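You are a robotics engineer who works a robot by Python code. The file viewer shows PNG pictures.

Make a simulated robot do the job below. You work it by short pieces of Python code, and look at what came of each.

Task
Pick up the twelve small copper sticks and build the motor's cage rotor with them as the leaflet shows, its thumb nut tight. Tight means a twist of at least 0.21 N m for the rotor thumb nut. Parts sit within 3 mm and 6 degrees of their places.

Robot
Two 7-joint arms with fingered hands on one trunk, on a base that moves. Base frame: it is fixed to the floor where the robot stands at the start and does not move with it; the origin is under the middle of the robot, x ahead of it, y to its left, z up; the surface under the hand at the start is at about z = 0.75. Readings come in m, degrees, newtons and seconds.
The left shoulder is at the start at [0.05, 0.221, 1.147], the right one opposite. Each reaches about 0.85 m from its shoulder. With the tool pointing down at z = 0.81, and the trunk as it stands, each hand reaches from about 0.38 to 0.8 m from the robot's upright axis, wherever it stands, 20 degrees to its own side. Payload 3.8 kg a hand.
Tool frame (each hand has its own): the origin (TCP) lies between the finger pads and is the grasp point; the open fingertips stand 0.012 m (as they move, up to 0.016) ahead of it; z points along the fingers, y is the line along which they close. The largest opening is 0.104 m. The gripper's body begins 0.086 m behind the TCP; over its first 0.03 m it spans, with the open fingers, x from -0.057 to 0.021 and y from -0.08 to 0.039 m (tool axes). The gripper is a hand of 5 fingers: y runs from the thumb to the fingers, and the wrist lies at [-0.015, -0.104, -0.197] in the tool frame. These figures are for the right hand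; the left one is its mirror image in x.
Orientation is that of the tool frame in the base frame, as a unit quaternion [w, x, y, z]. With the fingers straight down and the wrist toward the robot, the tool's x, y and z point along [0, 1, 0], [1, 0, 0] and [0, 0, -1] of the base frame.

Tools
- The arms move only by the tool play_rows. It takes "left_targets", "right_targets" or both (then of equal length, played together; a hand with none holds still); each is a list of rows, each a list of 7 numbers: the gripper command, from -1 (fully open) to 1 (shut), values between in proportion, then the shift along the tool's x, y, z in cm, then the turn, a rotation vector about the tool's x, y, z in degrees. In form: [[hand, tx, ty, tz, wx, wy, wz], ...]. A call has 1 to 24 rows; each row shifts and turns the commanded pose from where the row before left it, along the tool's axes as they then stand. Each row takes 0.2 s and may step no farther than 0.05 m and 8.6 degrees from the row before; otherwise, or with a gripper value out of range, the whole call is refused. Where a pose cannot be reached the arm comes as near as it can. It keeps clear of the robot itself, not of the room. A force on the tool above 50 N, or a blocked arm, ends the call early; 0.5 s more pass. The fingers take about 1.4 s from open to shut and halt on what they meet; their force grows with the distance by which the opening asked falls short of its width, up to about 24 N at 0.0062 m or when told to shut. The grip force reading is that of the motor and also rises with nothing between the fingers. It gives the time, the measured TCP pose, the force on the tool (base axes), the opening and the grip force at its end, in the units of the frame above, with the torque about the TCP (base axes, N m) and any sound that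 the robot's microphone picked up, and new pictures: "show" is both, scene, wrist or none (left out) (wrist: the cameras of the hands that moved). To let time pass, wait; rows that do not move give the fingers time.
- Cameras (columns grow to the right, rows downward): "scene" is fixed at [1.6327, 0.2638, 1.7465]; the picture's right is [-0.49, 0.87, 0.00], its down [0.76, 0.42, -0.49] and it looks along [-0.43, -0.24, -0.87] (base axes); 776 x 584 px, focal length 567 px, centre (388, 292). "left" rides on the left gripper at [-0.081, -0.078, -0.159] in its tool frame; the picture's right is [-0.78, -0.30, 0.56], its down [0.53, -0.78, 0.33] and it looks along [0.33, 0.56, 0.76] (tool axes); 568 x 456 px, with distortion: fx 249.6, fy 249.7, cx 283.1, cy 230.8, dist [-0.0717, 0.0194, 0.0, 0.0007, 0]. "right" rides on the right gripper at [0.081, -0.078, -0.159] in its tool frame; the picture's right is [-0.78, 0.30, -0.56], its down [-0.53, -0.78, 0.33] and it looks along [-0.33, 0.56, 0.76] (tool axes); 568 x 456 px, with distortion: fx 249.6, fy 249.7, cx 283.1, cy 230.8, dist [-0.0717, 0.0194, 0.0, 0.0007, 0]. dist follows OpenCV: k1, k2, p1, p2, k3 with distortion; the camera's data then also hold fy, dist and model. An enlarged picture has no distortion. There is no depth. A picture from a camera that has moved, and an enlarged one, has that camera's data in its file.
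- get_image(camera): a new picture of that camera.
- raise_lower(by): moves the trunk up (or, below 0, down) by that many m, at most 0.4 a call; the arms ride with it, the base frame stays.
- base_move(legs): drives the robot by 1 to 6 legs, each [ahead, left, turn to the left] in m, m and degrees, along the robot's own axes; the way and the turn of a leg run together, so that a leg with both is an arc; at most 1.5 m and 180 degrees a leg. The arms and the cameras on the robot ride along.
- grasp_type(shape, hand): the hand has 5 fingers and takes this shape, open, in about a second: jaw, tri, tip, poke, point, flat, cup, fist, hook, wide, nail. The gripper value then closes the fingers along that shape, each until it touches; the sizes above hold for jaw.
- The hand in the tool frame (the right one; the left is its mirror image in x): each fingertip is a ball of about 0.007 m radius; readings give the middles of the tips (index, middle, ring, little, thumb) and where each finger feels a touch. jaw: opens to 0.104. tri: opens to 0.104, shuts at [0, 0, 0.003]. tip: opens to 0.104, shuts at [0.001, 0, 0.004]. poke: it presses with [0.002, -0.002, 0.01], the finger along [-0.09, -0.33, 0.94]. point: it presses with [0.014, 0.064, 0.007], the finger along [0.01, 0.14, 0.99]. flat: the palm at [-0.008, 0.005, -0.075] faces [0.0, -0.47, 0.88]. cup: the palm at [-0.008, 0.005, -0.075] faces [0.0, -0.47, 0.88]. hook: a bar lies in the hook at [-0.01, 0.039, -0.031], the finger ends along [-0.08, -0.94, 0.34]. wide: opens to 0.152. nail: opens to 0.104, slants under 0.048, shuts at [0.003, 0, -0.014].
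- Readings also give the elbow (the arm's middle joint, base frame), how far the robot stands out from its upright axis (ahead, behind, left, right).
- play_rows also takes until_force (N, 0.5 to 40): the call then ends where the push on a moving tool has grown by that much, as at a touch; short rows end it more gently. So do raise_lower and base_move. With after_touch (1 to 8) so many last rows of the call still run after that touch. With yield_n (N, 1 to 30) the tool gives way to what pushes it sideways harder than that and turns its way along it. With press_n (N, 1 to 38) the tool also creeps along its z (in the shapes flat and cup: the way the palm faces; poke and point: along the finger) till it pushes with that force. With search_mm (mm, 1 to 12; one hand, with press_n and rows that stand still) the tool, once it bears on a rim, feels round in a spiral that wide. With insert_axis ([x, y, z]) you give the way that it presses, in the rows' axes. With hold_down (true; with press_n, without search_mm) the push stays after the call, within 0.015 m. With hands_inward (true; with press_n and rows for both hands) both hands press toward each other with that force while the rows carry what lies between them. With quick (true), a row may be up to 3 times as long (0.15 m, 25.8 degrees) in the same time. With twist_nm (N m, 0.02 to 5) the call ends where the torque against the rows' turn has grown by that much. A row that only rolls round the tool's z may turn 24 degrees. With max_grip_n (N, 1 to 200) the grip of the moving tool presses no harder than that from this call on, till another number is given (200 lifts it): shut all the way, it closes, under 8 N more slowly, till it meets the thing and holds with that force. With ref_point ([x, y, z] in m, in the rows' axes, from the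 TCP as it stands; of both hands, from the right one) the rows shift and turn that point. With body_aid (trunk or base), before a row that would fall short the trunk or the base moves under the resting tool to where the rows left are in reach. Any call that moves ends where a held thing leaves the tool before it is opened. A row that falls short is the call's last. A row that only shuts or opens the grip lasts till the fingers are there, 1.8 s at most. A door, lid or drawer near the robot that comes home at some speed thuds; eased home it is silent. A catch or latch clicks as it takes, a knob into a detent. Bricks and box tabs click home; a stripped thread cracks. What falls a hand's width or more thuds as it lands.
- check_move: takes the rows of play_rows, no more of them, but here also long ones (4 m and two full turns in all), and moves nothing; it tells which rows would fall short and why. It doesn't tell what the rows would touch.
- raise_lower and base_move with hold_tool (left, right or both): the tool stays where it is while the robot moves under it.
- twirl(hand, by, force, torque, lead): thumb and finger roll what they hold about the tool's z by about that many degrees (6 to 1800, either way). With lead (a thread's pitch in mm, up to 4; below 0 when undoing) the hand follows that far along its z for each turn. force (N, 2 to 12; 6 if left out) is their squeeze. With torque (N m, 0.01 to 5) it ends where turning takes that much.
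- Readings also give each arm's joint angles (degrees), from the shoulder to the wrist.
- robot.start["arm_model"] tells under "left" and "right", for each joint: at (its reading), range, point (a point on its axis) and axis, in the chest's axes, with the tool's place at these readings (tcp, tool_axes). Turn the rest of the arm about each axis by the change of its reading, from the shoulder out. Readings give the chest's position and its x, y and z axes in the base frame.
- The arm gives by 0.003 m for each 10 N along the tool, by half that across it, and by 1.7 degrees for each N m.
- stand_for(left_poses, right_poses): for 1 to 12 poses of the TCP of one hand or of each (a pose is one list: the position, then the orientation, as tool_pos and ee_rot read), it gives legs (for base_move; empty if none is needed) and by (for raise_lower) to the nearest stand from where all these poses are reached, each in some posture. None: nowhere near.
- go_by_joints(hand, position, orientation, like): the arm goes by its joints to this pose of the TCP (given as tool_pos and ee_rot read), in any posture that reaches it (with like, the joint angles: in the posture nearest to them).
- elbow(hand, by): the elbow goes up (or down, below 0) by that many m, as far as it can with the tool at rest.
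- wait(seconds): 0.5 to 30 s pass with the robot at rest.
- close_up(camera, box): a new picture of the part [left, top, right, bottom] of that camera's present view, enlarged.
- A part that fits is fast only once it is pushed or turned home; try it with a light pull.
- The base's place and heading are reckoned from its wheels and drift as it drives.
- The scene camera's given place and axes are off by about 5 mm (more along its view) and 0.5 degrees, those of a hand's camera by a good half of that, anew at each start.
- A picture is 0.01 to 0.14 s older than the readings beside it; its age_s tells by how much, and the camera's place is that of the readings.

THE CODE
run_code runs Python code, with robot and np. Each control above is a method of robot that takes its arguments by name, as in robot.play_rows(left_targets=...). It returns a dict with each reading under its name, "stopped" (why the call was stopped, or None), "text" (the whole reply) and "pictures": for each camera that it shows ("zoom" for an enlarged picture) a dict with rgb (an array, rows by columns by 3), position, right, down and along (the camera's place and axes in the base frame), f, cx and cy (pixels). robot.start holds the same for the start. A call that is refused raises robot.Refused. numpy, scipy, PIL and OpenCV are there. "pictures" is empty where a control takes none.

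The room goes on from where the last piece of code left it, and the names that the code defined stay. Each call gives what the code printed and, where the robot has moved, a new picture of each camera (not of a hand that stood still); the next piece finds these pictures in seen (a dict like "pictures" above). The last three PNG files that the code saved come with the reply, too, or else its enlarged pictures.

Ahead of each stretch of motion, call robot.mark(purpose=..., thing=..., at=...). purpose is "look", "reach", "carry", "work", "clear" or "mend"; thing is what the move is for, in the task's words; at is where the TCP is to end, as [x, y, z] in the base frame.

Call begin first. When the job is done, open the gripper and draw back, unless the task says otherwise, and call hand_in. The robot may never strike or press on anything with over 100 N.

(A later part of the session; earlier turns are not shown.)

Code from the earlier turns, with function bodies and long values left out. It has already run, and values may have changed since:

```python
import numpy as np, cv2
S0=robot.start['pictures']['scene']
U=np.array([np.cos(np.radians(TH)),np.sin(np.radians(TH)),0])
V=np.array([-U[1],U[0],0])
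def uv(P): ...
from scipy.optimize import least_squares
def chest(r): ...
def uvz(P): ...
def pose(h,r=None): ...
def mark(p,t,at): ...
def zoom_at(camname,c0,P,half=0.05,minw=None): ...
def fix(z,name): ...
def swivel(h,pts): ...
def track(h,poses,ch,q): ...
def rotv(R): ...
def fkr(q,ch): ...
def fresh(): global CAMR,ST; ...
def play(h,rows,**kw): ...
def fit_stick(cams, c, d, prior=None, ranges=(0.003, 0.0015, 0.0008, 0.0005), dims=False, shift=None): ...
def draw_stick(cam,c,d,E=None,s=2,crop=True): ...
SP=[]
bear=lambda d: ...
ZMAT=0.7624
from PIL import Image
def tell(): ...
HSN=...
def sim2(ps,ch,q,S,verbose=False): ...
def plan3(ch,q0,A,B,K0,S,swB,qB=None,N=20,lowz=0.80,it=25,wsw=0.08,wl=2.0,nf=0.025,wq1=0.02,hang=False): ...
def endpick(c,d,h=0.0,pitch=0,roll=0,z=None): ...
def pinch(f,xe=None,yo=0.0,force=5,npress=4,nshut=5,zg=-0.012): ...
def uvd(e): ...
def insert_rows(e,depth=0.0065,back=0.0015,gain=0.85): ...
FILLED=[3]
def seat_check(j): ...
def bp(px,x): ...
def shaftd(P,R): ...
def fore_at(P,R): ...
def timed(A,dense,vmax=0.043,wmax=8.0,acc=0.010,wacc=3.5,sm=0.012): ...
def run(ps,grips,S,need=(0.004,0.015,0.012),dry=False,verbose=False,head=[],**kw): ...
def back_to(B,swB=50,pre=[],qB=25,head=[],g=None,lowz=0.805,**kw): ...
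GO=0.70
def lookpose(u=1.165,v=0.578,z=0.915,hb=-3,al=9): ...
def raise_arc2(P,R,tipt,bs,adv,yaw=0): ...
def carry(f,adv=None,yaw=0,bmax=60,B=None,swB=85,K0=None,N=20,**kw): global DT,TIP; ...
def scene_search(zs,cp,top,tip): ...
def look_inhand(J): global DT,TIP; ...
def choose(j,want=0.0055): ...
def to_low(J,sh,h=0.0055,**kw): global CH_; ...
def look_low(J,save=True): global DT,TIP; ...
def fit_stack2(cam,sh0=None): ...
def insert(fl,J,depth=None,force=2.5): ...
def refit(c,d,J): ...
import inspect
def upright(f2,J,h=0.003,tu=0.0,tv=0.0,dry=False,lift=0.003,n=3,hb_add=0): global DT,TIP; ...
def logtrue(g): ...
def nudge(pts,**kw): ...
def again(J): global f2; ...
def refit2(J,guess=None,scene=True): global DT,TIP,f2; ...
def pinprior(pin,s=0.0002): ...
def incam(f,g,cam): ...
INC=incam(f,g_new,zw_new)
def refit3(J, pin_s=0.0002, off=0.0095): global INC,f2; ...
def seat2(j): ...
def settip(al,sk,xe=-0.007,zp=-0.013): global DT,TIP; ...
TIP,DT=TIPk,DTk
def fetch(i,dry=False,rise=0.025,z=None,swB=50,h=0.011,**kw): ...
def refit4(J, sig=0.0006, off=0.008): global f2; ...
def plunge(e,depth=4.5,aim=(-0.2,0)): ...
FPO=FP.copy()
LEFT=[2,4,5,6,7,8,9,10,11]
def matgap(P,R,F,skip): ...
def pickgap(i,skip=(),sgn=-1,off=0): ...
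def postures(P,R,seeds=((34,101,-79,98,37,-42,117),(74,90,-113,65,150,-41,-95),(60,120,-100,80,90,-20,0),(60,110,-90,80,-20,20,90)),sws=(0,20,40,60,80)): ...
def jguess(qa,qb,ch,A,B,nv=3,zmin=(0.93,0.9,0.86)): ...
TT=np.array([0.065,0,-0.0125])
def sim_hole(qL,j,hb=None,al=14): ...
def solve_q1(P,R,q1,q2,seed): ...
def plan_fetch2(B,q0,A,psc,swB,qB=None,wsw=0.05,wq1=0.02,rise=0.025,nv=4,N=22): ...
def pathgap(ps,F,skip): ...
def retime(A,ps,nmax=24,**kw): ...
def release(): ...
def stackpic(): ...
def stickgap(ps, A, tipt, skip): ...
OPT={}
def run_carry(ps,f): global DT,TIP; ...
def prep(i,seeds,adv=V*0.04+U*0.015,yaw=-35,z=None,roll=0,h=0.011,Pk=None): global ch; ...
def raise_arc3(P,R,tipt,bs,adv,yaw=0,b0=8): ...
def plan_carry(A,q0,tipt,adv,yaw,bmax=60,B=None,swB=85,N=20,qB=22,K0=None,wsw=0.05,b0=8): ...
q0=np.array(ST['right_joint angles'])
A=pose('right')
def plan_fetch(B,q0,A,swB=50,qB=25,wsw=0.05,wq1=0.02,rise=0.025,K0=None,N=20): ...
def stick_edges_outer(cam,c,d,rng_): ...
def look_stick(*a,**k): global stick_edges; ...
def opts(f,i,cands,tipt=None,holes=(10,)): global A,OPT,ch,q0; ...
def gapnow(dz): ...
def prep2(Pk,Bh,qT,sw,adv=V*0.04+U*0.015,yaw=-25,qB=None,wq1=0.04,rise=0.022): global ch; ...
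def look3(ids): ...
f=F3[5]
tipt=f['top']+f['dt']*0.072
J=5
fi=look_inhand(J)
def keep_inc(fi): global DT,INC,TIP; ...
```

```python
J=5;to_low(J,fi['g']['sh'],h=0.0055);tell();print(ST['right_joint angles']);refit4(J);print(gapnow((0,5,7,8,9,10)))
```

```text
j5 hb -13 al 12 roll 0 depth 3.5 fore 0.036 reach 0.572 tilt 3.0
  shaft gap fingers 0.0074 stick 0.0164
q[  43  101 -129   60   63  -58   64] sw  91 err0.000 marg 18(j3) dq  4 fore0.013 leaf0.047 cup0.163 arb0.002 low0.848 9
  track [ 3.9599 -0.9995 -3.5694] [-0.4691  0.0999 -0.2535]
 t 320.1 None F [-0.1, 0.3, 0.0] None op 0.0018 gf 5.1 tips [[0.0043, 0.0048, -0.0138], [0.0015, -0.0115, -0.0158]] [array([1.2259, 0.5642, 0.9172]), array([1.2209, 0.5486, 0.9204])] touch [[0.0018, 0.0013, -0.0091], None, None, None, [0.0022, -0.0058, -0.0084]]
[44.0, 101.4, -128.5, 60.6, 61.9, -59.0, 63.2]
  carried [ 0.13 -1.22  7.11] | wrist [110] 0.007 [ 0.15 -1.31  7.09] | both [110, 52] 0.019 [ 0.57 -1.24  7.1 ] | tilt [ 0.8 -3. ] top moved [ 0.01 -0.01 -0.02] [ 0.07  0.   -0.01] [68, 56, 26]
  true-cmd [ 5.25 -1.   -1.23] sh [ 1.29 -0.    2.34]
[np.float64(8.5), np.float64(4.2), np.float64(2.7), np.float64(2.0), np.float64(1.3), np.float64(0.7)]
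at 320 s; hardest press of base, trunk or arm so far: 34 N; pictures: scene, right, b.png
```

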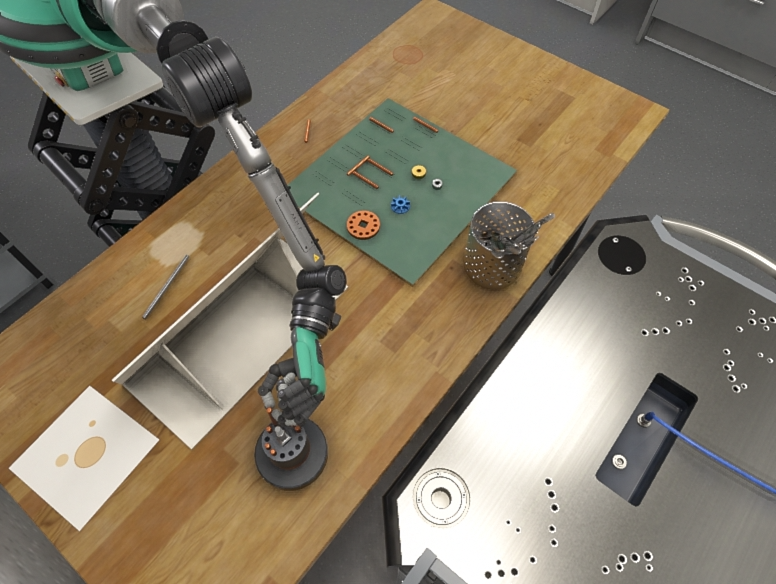

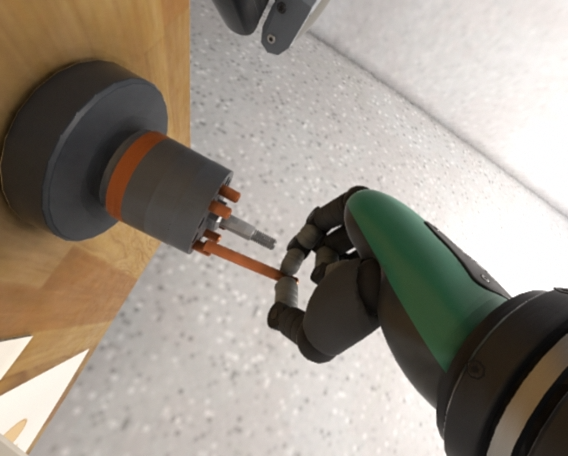

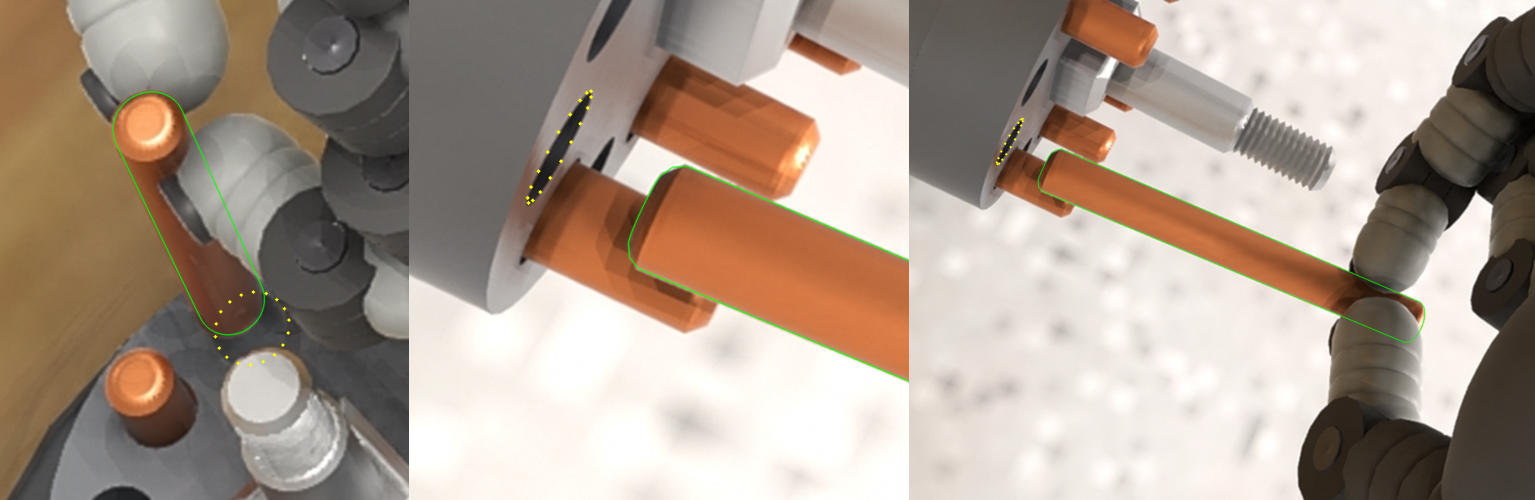

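```python
plunge((0.55,-1.3,7.1),depth=2.8);refit4(J);
```

```text
track [ 3.3682 -0.6794 -3.7942] [-0.6452  0.0673 -0.1445]
 t 321.3 None F [-0.2, -0.2, -0.8] None op 0.0017 gf 5.0 tips [[0.0044, 0.0061, -0.0138], [0.0026, -0.0109, -0.0162]] [array([1.2248, 0.5672, 0.907 ]), array([1.2191, 0.551 , 0.9093])] touch [[0.0024, 0.0006, -0.0087], None, None, None, [0.0039, -0.0059, -0.009]]
  carried [-0.86  0.08 -1.83] | wrist [100] 0.015 [-0.79  0.18 -0.71] | both [99, 54] 0.022 [ 0.17  0.36 -0.73] | tilt [ 1.3 -3.1] top moved [-0.41  0.22  1.1 ] [-1.47  0.04  1.03] [23, 41, 25]
  true-cmd [ 5.01 -1.36 -0.55] sh [ 1.64 -0.68  3.24]
at 321 s; hardest press of base, trunk or arm so far: 34 N; pictures: scene, right, b.png
```

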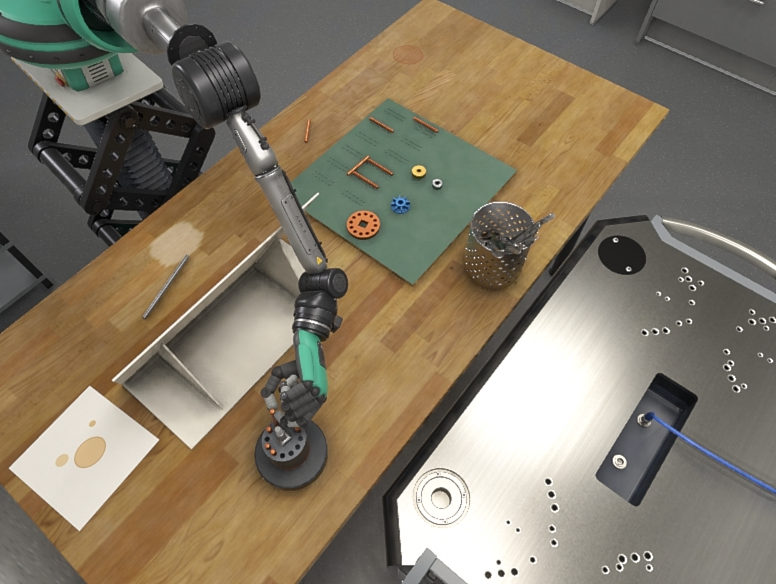

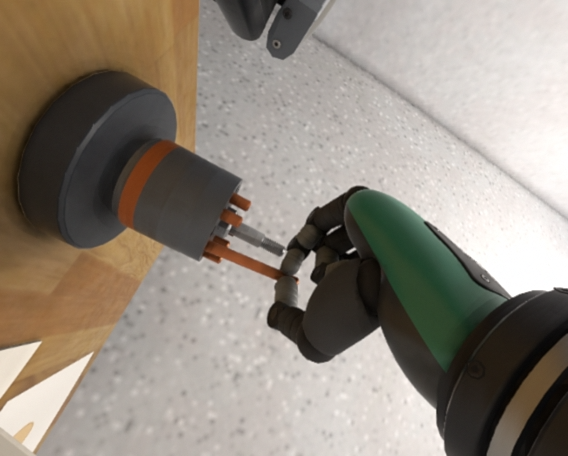

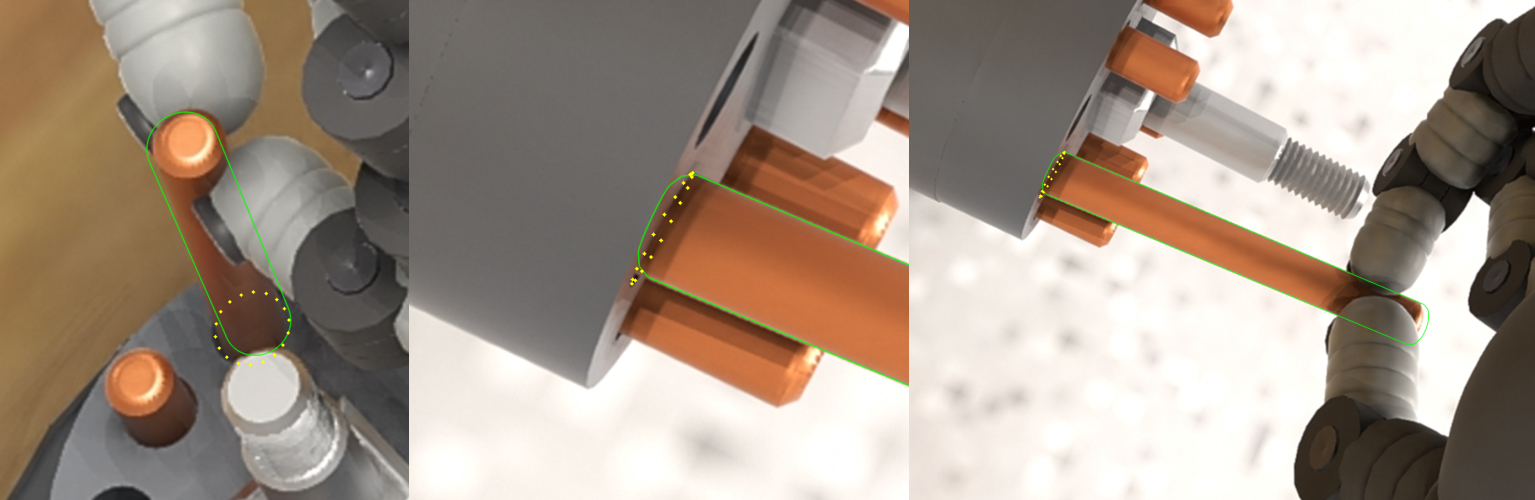

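```python
FILLED.append(5);mark('clear','copper stick in its hole',pose('right')[0]-[0,0,0.001])
R=pose('right')[1];play('right',[[1,*(R.T@(np.array([0,0,-0.11])-U*0.04)),0,0,0],[GO,0,0,0,0,0,0]]);tell();g=seat2(None)
```

```text
track [ 1.9472  0.1604 -3.9489] [-0.558   0.1173 -0.2295]
 t 322.3 None F [-0.5, 0.1, -0.3] None op 0.0156 gf 0.0 tips [[0.0034, 0.0149, -0.0142], [0.002, -0.0163, -0.0149]] [array([1.2247, 0.5767, 0.9068]), array([1.2174, 0.5463, 0.9083])] touch None
at 322 s; hardest press of base, trunk or arm so far: 34 N; pictures: scene, right, b.png
```

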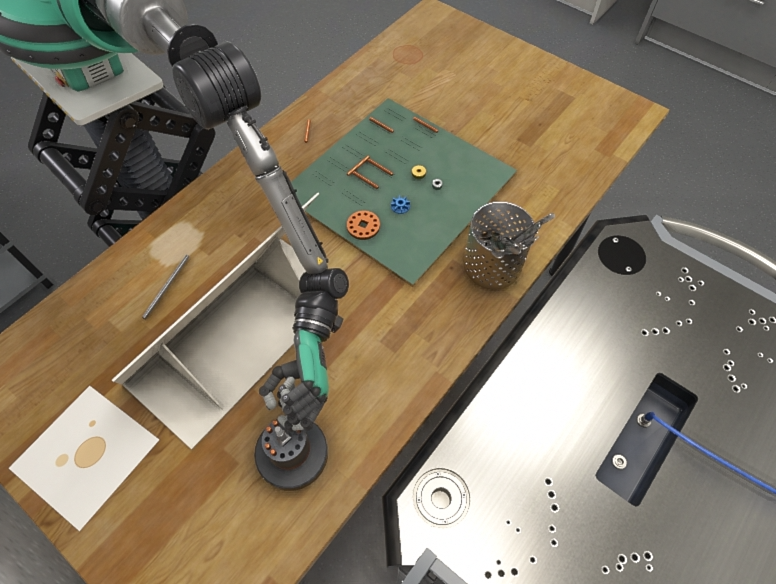

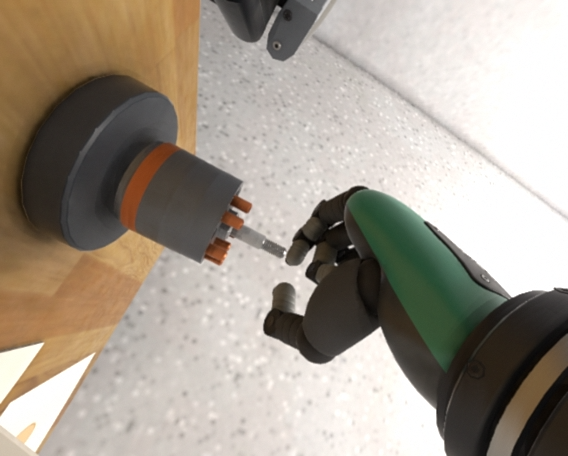

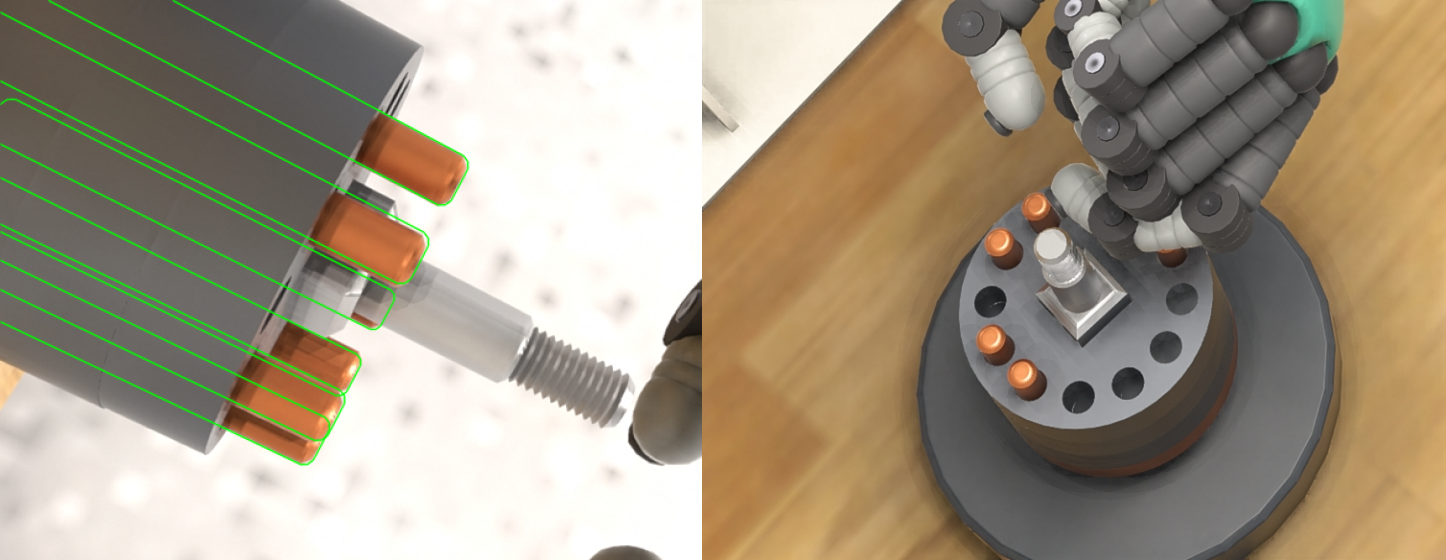

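```python
def scene_fit(i,z=None,show=False):
    z=(ZMAT if z is None else z)+0.0039;c,d=SP[i];c=np.array([c[0],c[1],z]);d=np.array([d[0],d[1],0]);d/=np.linalg.norm(d)
    zs=fix(zoom_at('scene',fix(S0,'scene'),c,0.05),'scene')
    f=fit_stick([zs],c,d,prior=lambda cc,dd:[(cc[2]-z)/0.00003,dd[2]/0.0005],ranges=(0.004,0.003,0.0015,0.001,0.0006))
    print(i,f['n'],'%.3f'%f['med'],uv(f['c']).round(4),round(bear(f['d']),1),'moved',uvd(f['c']-c).round(1));SP[i]=[f['c'],f['d']]
    if show: Image.fromarray(draw_stick(zs,f['c'],f['d'],None,s=1)).save('c.png')
for i in (7,8,10,11,9): scene_fit(i)
for i in (7,8,10): pickgap(i)
Pk=endpick(SP[7][0],-SP[7][1],h=0);Bh=(Pk[0]+[0,0,0.010],Pk[1]);ch=chest(ST);postures(*Pk,sws=(20,30,40,45,50,60))
```

```text
7 [96] 0.124 [0.6333 0.3035] 87.7 moved [-1.5 -2.7  0. ]
8 [95] 0.033 [0.6838 0.3038] 87.9 moved [-1.9  0.5 -0. ]
10 [92] 0.058 [0.66   0.2637] -4.3 moved [-0.9  0.1 -0. ]
11 [95] 0.693 [0.5265 0.2283] 88.1 moved [ 0.5  0.1 -0. ]
9 [96] 0.061 [0.461  0.3129] 87.5 moved [-0.7 -0.3 -0. ]
7 {8: (np.float64(4.7), np.float64(8.8), np.float64(10.3))}
8 {7: (np.float64(7.5), np.float64(13.2), np.float64(14.6))}
10 {8: (np.float64(-5.9), np.float64(-5.7), np.float64(-3.8))}
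   sw 20 [ 115  107 -146   98   93  -18  -22] marg 1 fore 0.087 leaf 0.131 cup 0.207 arb 0.465 low 0.762
   sw 20 [ 115  107 -146   98  -87   18  158] marg 1 fore 0.087 leaf 0.131 cup 0.207 arb 0.465 low 0.762
   sw 30 [  93  101 -131   98  -76   11  154] marg 16 fore 0.095 leaf 0.131 cup 0.207 arb 0.465 low 0.762
   sw 30 [  93  101 -131   98  104  -11  -26] marg 16 fore 0.095 leaf 0.131 cup 0.207 arb 0.465 low 0.762
   sw 40 [ 47  98 -91  98 -43   5 128] marg 44 fore 0.105 leaf 0.131 cup 0.207 arb 0.465 low 0.762
   sw 39 [ 48  98 -92  98 136  -5 -50] marg 28 fore 0.105 leaf 0.131 cup 0.207 arb 0.465 low 0.762
   sw 44 [ 20  99 -68  98   4   4  85] marg 46 fore 0.111 leaf 0.131 cup 0.207 arb 0.465 low 0.762
   sw 43 [ 28  98 -75  98 163  -4 -76] marg 1 fore 0.109 leaf 0.131 cup 0.207 arb 0.465 low 0.762
   sw 49 [  0 101 -51  98  48   5  44] marg 46 fore 0.117 leaf 0.131 cup 0.207 arb 0.465 low 0.762
   sw 59 [-23 107 -34  98  77  12  22] marg 40 fore 0.130 leaf 0.131 cup 0.207 arb 0.465 low 0.762
at 322 s; hardest press of base, trunk or arm so far: 34 N; pictures: 871_zoom.png, 872_zoom.png, 873_zoom.png
```

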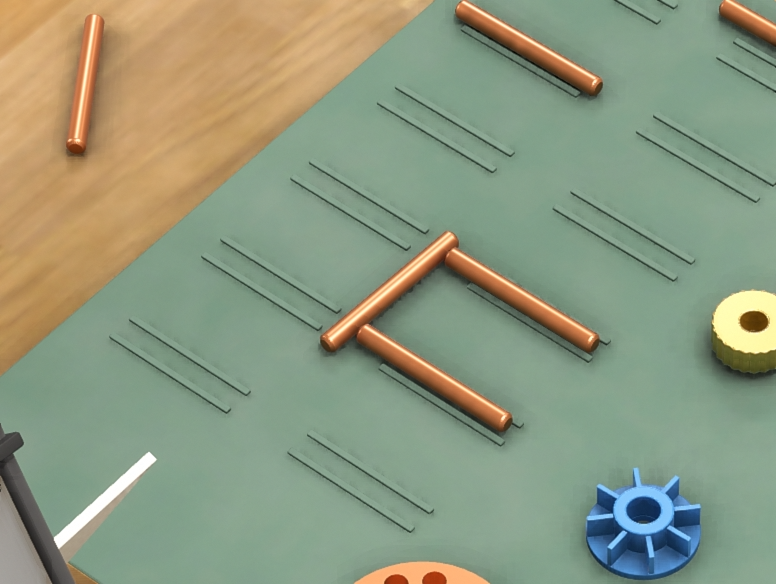

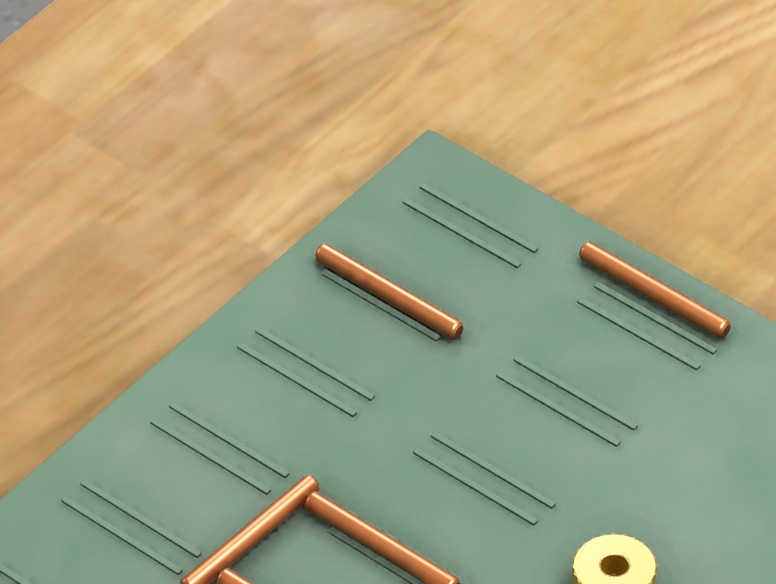

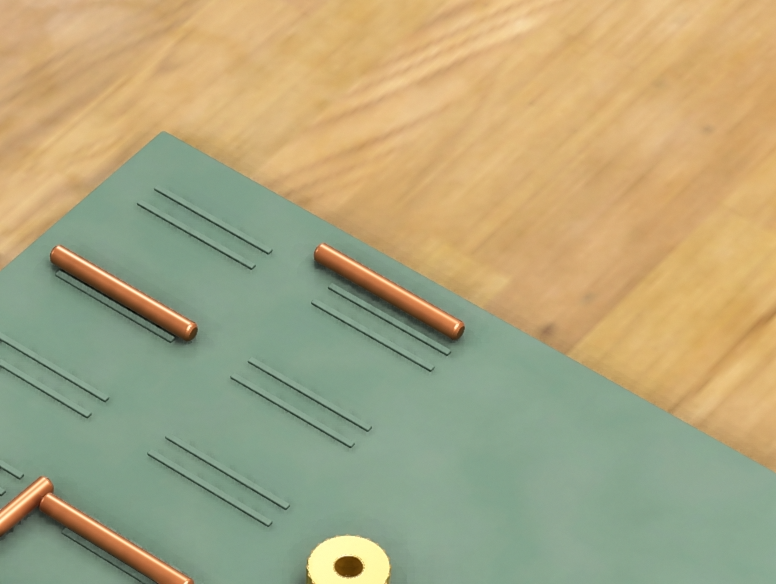

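```python
EARLY=[np.zeros(3)]
_ra3=raise_arc3
def raise_arc3(P,R,tipt,bs,adv,yaw=0,b0=8):
    return [(P_+EARLY[0]*min(b/25,1),R_) for b,(P_,R_) in zip(bs,_ra3(P,R,tipt,bs,adv,yaw,b0))]
EARLY[0]=V*0.004
Pk=endpick(SP[8][0],-SP[8][1],h=0);Bh=(Pk[0]+[0,0,0.009],Pk[1])
ps=prep2(Pk,Bh,(40,103,-88,105,0,7,85),46,adv=V*0.05,yaw=-25,qB=25,rise=0.018);s=sim2(ps,ch,np.array(ST['right_joint angles']),HSN);print(np.round(s['Q'][::3]).astype(int))
```

```text
qT [  51.  104. -101.  102.   12.    6.   71.]
  carry q[  79  122 -120   76   23  -78   43] sw  40 err0.000 marg 11(j6) dq 14 fore0.022 leaf0.030 cup0.117 arb0.069 low0.763 24 cost 11.2 qA [  73   92 -119  123   -2  -90   64]
  fetch q[ 41 105 -92 103  25   6  60] sw  48 err0.000 marg 22(j3) dq  9 fore0.014 leaf0.030 cup0.112 arb0.008 low0.771 23 cost 10.3
  gaps {7: 12.4, 8: 7.6}
  carry q[  98  128 -120   76    9  -82   32] sw  21 err0.000 marg  1(j3) dq 16 fore0.020 leaf0.030 cup0.122 arb0.069 low0.763 24 cost 13.7 qA [  91   93 -136  123   -2  -90   64]
    j10 q[ 120  122 -141   39   13  -61   35] sw  24 err0.000 marg  6(j3) dq  7 fore-0.012 leaf0.039 cup0.202 arb-0.002 low0.846
[[  39  100 -125   60   64  -58   63]
 [  42  107 -108   71   54  -68   57]
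 [  44  111  -95   87   44  -74   55]
 [  43  114  -92  107   28  -72   60]
 [  44  116  -92  118   16  -60   63]
 [  46  117  -93  120   13  -39   63]
 [  44  114  -92  114   19  -13   61]
 [  38  106  -89  104   24    6   61]]
at 322 s; hardest press of base, trunk or arm so far: 34 N; pictures: none, as the robot has not moved
```

```python
def solve_q5(P,R,q5,seed):
    def res(q):
        p,Rt,pts,J=fkr(q,ch);return np.concatenate([(P-p)*1000,np.degrees(rotv(R@Rt.T))*2,[(q[4]-q5)*0.05]])
    return least_squares(res,np.array(seed,float)).x
for q5 in (0,-12,-24):
    qT=solve_q5(*Pk,q5,(55,104,-103,102,q5,6,85-q5));print(qT.round(),'sw %.1f'%swivel('right',fkr(qT,ch)[2]))
    plan_carry(Pk,qT,TT,V*0.05,-25,b0=20)
```

```text
[  57.  104. -105.  102.   -0.    6.   82.] sw 44.4
  carry q[  60  117 -115   76   35  -74   52] sw  57 err0.000 marg 12(j6) dq 14 fore0.025 leaf0.030 cup0.110 arb0.069 low0.763 24 cost 9.8 qA [  60   92 -105  123   -1  -90   65]
[  61.  104. -109.  102.  -12.    6.   93.] sw 42.9
  carry q[  40  113 -108   76   44  -69   58] sw  71 err0.000 marg 14(j6) dq 14 fore0.026 leaf0.029 cup0.121 arb0.069 low0.763 24 cost 9.1 qA [ 47  92 -93 123  -1 -90  65]
[  66.  105. -113.  102.  -24.    6.  104.] sw 41.2
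  carry q[  22  112 -100   76   51  -64   63] sw  82 err0.000 marg 14(j6) dq 15 fore0.026 leaf0.029 cup0.133 arb0.069 low0.763 24 cost 8.8 qA [ 35  92 -81 123  -1 -90  66]
at 322 s; hardest press of base, trunk or arm so far: 34 N; pictures: none, as the robot has not moved
```

```python
QT=[None]
exec(inspect.getsource(plan3).replace("0 if qB is None else (o[-1][0][0]-qB)*wq1]","0 if qB is None else (o[-1][0][0]-qB)*wq1,0 if QT[0] is None else (o[-1][0][4]-QT[0])*0.12]"))
def prep3(Pk,Bh,qT,q5h,adv=V*0.05,yaw=-25,rise=0.02,qB=None):
    global ch
    ch=chest(ST);q0=np.array(ST['right_joint angles']);A=pose('right');P,R=Pk
    psc,sc=plan_carry((P,R),qT,TT,adv,yaw,b0=20);n=len(psc)
    K0=[(psc[k][0]+[0,0,0.0 if psc[k][0][2]>0.9 else 0.015],psc[k][1]) for k in np.round(np.linspace(n-3,0,6)[1:-1]).astype(int)]
    QT[0]=q5h
    try: ps,s=plan_fetch(Bh,q0,A,45,qB=qB,wsw=0.0,K0=K0,N=22,rise=rise)
    finally: QT[0]=None
    qP=track('right',[(Bh[0]*(1-t)+P*t,R) for t in (0.33,0.67,1)],ch,s['q'])[-1][0]
    print('  gaps',pathgap(ps,FPO,[]),'at mat',qP.round());psc,sc=plan_carry((P,R),qP,TT,adv,yaw,b0=20);print('   ',sim_hole(sc['q'],10));return ps
ps=prep3(Pk,Bh,qT,-22);s=sim2(ps,ch,np.array(ST['right_joint angles']),HSN);print(np.round(s['Q'][::3]).astype(int))
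```

```text
carry q[  22  112 -100   76   51  -64   63] sw  82 err0.000 marg 14(j6) dq 15 fore0.026 leaf0.029 cup0.133 arb0.069 low0.763 24 cost 8.8 qA [ 35  92 -81 123  -1 -90  66]
  fetch q[  59  106 -106  103  -19    6  100] sw  42 err0.000 marg 16(j4) dq 11 fore0.015 leaf0.030 cup0.113 arb0.008 low0.771 24 cost 12.7
  gaps {7: 12.4, 8: 7.6} at mat [  64.  105. -111.  102.  -17.    6.   98.]
  carry q[  32  112 -104   76   47  -66   61] sw  76 err0.000 marg 14(j6) dq 14 fore0.027 leaf0.029 cup0.121 arb0.069 low0.763 24 cost 8.9 qA [ 41  92 -87 123  -1 -90  65]
    j10 q[  27   85 -143   39   96  -38   57] sw 124 err0.000 marg  4(j3) dq 17 fore0.007 leaf0.039 cup0.202 arb-0.002 low0.846
[[  39  100 -125   60   64  -58   63]
 [  41  108 -107   72   51  -71   58]
 [  42  110  -93   89   39  -80   57]
 [  40  111  -90  111   19  -84   65]
 [  38  110  -91  124    3  -79   71]
 [  38  112  -93  128  -10  -59   80]
 [  42  114  -95  122  -20  -29   94]
 [  50  109  -97  108  -21    3  102]]
at 322 s; hardest press of base, trunk or arm so far: 34 N; pictures: none, as the robot has not moved
```

```python
def goto(ps,i,**k):
    mark('reach','small copper stick',ps[-1][0]);run(ps,GO,HSN);tell();print(ST['right_joint angles'],ST['chest position']);return look_stick(*SP[i],**k)
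f=goto(ps,8)
```

```text
q[  59  106 -106  103  -19    6  100] sw  42 err0.000 marg 16(j4) dq 11 fore0.015 leaf0.030 cup0.113 arb0.008 low0.771 24
  track [-0.962  -1.231  -0.9955] [-0.2182  0.058  -0.0793]
 t 327.5 None F [0.7, 0.8, 0.7] None op 0.0155 gf 0.0 tips [[0.0034, 0.0149, -0.0142], [0.002, -0.0163, -0.0149]] [array([0.6675, 0.328 , 0.7799]), array([0.6987, 0.3283, 0.7806])] touch None
[58.9, 105.4, -105.6, 103.0, -19.9, 5.5, 100.7] [1.0707, -0.7722, 1.2006]
  stick n [102] med 0.049 dz 0.2 moved [ 0.1 -0.7  0.2] end in tool [-8.3 -2.2 -0.8] alpha -0.3 skew -0.2
at 328 s; hardest press of base, trunk or arm so far: 34 N; pictures: scene, right, b.png
```

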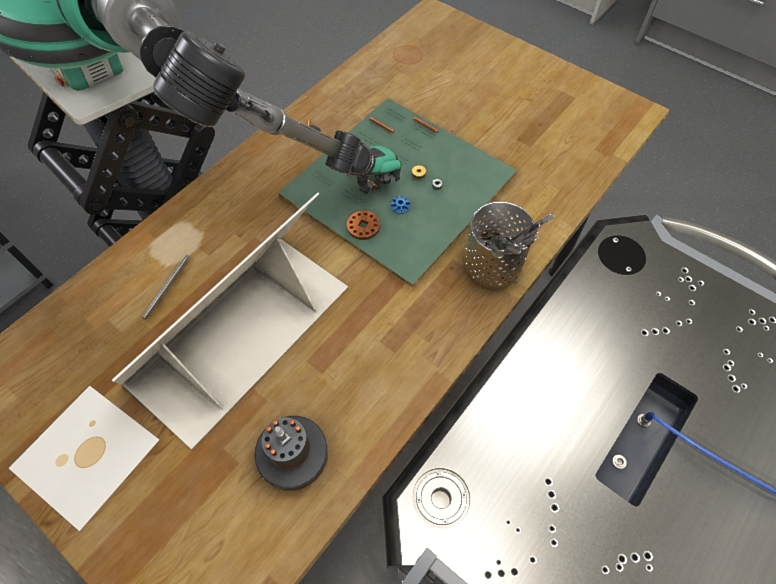

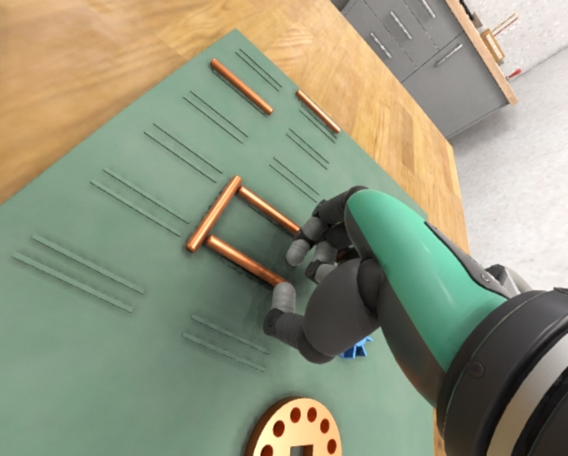

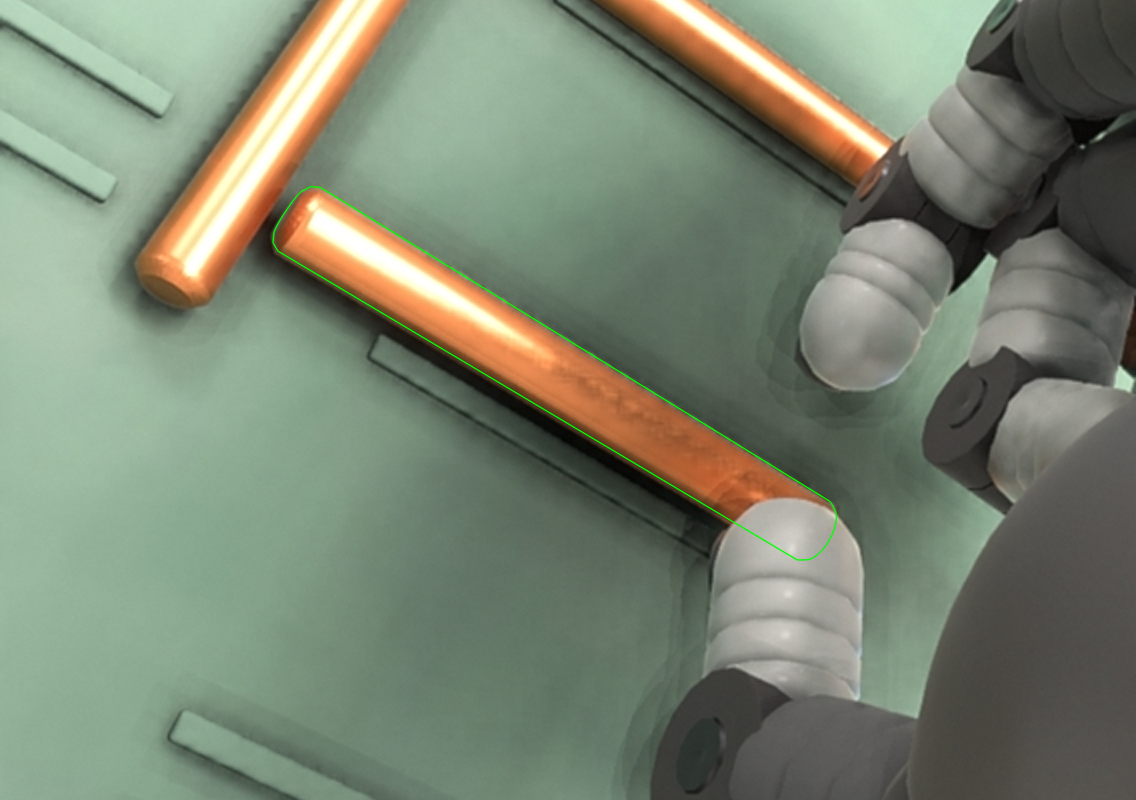

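```python
def pinch_cradle(f,xe=-0.007):
    mark('reach','small copper stick',pose('right')[0]-[0,0,f['top'][2]+0.0125])
    pinch(f,yo=-0.0012,xe=xe,zg=-0.010)
    if ST['right_opening']>0.0044:
        mark('work','pinch on the copper stick',pose('right')[0]+[0,0,0.002])
        play('right',[[1,0,0,-0.09,0,0,0],[1,0,0,-0.06,0,0,0],[1,0,0,-0.04,0,0,0],[1,0,0,0,0,0,0]]);tell()
    print(ST['right_joint angles']);return look_stick(f['c'],f['d'])
f=pinch_cradle(f,xe=-0.0064)
```

```text
track [0. 0. 0.] [0. 0. 0.]
 t 331.3 None F [1.2, -0.4, 2.9] [0.11, -0.16, 1.11] op 0.0041 gf 5.4 tips [[0.0045, 0.0075, -0.0147], [0.002, -0.0119, -0.0146]] [array([0.6764, 0.3285, 0.7708]), array([0.6959, 0.3302, 0.7707])] touch [[0.0016, 0.0016, -0.0095], None, None, None, [0.0014, -0.0051, -0.0108]]
[64.7, 104.4, -111.6, 101.3, -18.1, 5.7, 97.8]
  stick n [103] med 0.085 dz 0.7 moved [1.2 0.  0.7] end in tool [ -6.5  -1.7 -10.8] alpha -0.5 skew -0.7
at 331 s; hardest press of base, trunk or arm so far: 34 N; pictures: scene, right, b.png
```

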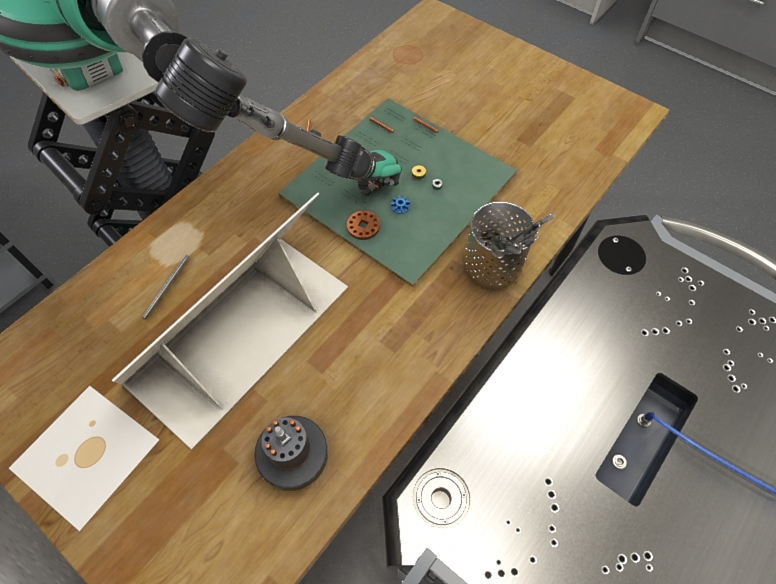

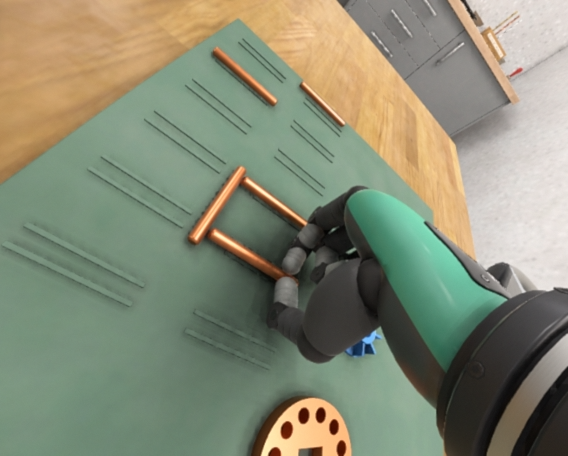

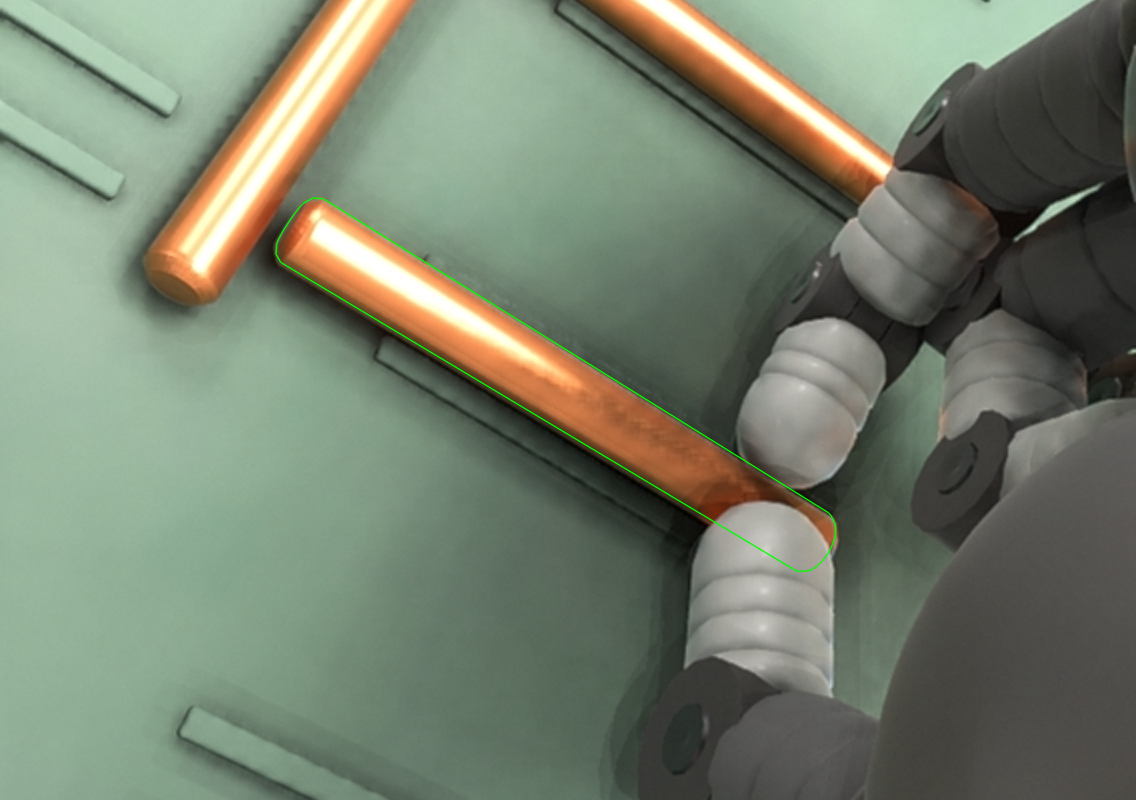

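```python
opts(f,8,((-25,V*0.05,20),(-25,V*0.06+U*0.015,20)),holes=(11,))
```

```text
carry q[  32  112 -104   76   47  -67   61] sw  76 err0.000 marg 14(j6) dq 14 fore0.027 leaf0.029 cup0.116 arb0.069 low0.762 24 cost 8.8 qA [ 42  91 -88 123  -1 -90  65]
     ({10: 0.6}, {7: 13.1})
    j11 q[  28   87 -140   41   87  -38   59] sw 119 err0.000 marg  7(j3) dq 14 fore0.010 leaf0.039 cup0.201 arb-0.005 low0.846
  carry q[  32  112 -104   76   47  -67   61] sw  76 err0.000 marg 16(j6) dq 14 fore0.026 leaf0.029 cup0.115 arb0.069 low0.762 24 cost 8.4 qA [ 41  94 -89 124  -2 -88  67]
     ({10: 0.6}, {7: 13.1})
    j11 q[  29   87 -141   41   88  -38   59] sw 119 err0.000 marg  6(j3) dq 14 fore0.010 leaf0.039 cup0.201 arb-0.005 low0.846
at 331 s; hardest press of base, trunk or arm so far: 34 N; pictures: none, as the robot has not moved
```

```python
run_carry(OPT[1][0][:24],f);tell();LEFT.remove(8);print(ST['right_joint angles']);J=11;fi=look_inhand(J);keep_inc(fi)
for j in (11,10): to_low(j,fi['g']['sh'],h=0.005,dry=True)
```

```text
q[  32  112 -104   76   47  -67   61] sw  76 err0.000 marg 16(j6) dq 14 fore0.026 leaf0.029 cup0.115 arb0.069 low0.762 24
  track [ 3.6106  1.4595 -4.4118] [-0.333   0.1743  0.0126]
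 t 336.5 None F [0.1, -0.1, -0.1] None op 0.0028 gf 5.1 tips [[0.0046, 0.0057, -0.0137], [0.0028, -0.0112, -0.0154]] [array([1.1609, 0.588 , 0.9714]), array([1.1586, 0.5712, 0.9736])] touch [[0.0018, 0.0021, -0.0086], None, None, None, [0.0013, -0.0051, -0.0087]]
[36.4, 112.1, -107.1, 74.5, 45.8, -66.9, 59.6]
  inhand [122, 74] med 0.056 sc 0.40 tip [61.5 -4.6 13.9] top [ -5.4  -2.4 -12.7] a 21.7 sk -1.8 stack [1.3 1.8 4.1] [62, 54, 23] 0.021 op 0.0028
   shifted [122, 77] 0.019 minus two-view: tip [-1.83 -0.67  0.02] top [-0.45 -0.08  0.28] [-0.11  0.5   0.  ]
   wrist-only [122] 0.013 minus two-view: tip [-2.25 -0.82  0.02] top [-0.08  0.08  0.41] [0. 0. 0.]
   top [ -5.6  -2.5 -13.2] a 20.6 sk -2.3 rv [ 0.18 -0.06 -0.33]
  j11 hb -7 al 18 roll 0 depth 4.0 fore 0.051 reach 0.598 tilt 3.5
  shaft gap fingers 0.0094 stick 0.0109
q[  43   94 -143   47   77  -39   61] sw 106 err0.000 marg  4(j3) dq  7 fore0.029 leaf0.039 cup0.194 arb0.004 low0.866 9
NOT RUN
  j10 hb 0 al 18 roll 0 depth 4.5 fore 0.044 reach 0.578 tilt 3.5
  shaft gap fingers 0.0095 stick 0.0144
q[  45  101 -140   57   53  -39   75] sw 100 err0.000 marg  7(j3) dq  6 fore0.022 leaf0.037 cup0.196 arb0.006 low0.866 10
NOT RUN
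at 337 s; hardest press of base, trunk or arm so far: 34 N; pictures: scene, right, b.png
```

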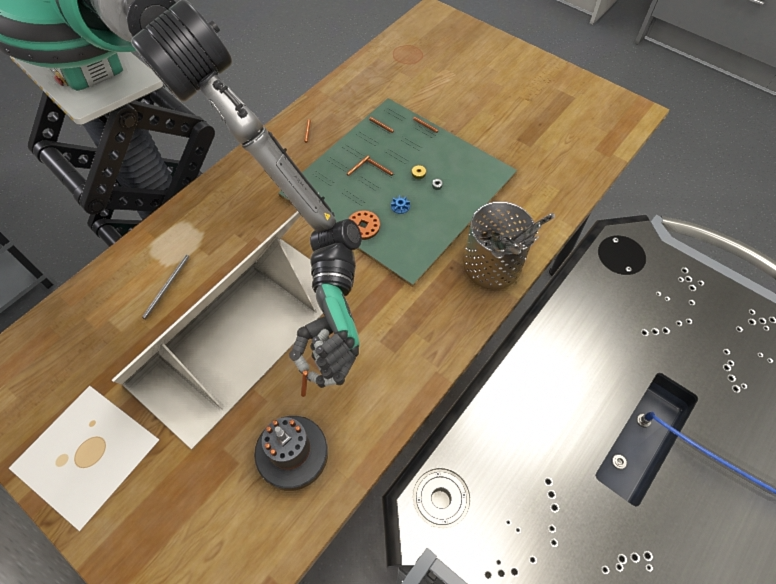

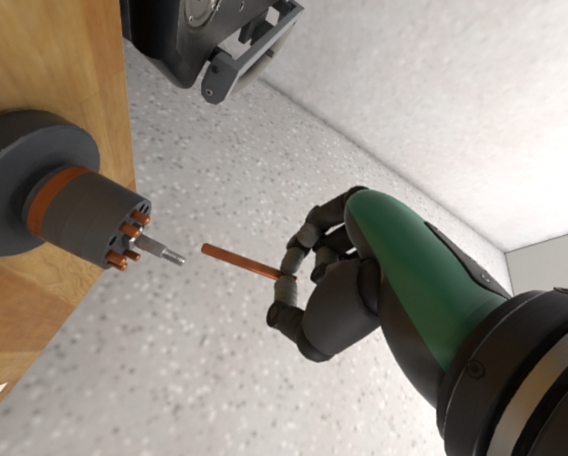

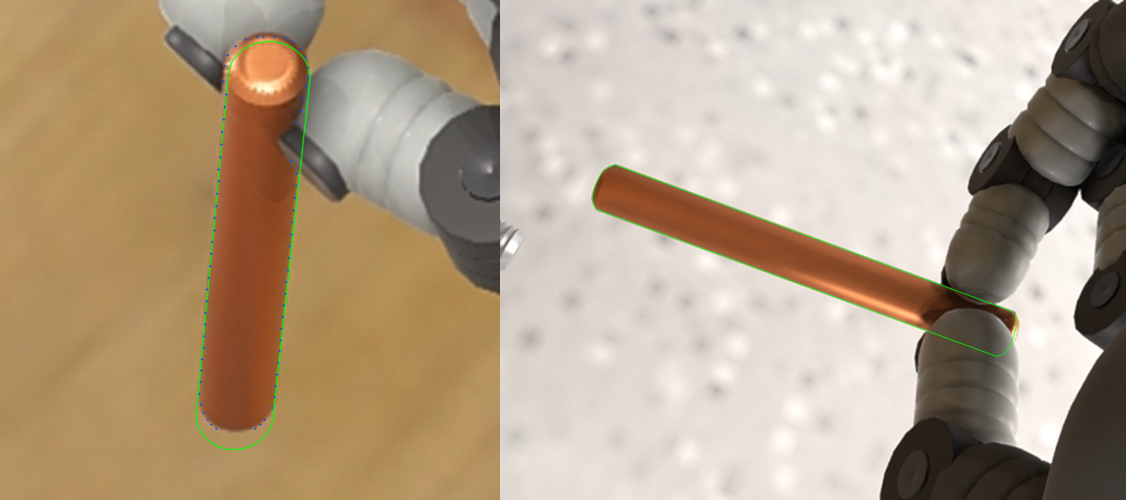

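```python
exec(inspect.getsource(choose).replace("for al in np.arange(9,19,1.0)","for al in np.arange(-4,5,1.0)+round(np.degrees(np.arctan2(DT[2],DT[0])))"))
J=11;to_low(J,fi['g']['sh'],h=0.005);tell();print(ST['right_joint angles']);refit4(J);print(gapnow((0,5,7,8,9,10)))
```

```text
j11 hb -7 al 21 roll 0 depth 4.0 fore 0.057 reach 0.596 tilt 2.4
  shaft gap fingers 0.0097 stick 0.0108
q[  46   97 -144   48   76  -38   61] sw 103 err0.000 marg  3(j3) dq  7 fore0.036 leaf0.039 cup0.194 arb0.005 low0.874 9
  track [ 1.3328  1.5023 -4.4185] [-0.0628  0.1936  0.1173]
 t 338.8 None F [0.5, 0.6, -0.4] None op 0.0024 gf 4.9 tips [[0.0046, 0.0057, -0.0137], [0.0028, -0.0112, -0.0154]] [array([1.2446, 0.6129, 0.9149]), array([1.2417, 0.5962, 0.9172])] touch [[0.0022, 0.0022, -0.0084], None, None, None, [0.0006, -0.0047, -0.0092]]
[44.4, 97.3, -140.6, 48.3, 74.5, -38.4, 61.0]
  carried [-1.99  0.36  5.53] | wrist [120] 0.009 [-1.85 -0.11  5.54] | both [120, 48] 0.021 [-1.2   0.09  5.42] | tilt [-0.5 -2.4] top moved [ 0.01 -0.03  0.  ] [ 0.19  0.01 -0.12] [74, 58, 23]
  true-cmd [ 2.72  3.18 -0.41] sh [1.39 1.67 4.01]
[np.float64(10.0), np.float64(5.0), np.float64(3.1), np.float64(2.1), np.float64(1.2), np.float64(0.2)]
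at 339 s; hardest press of base, trunk or arm so far: 34 N; pictures: scene, right, b.png
```

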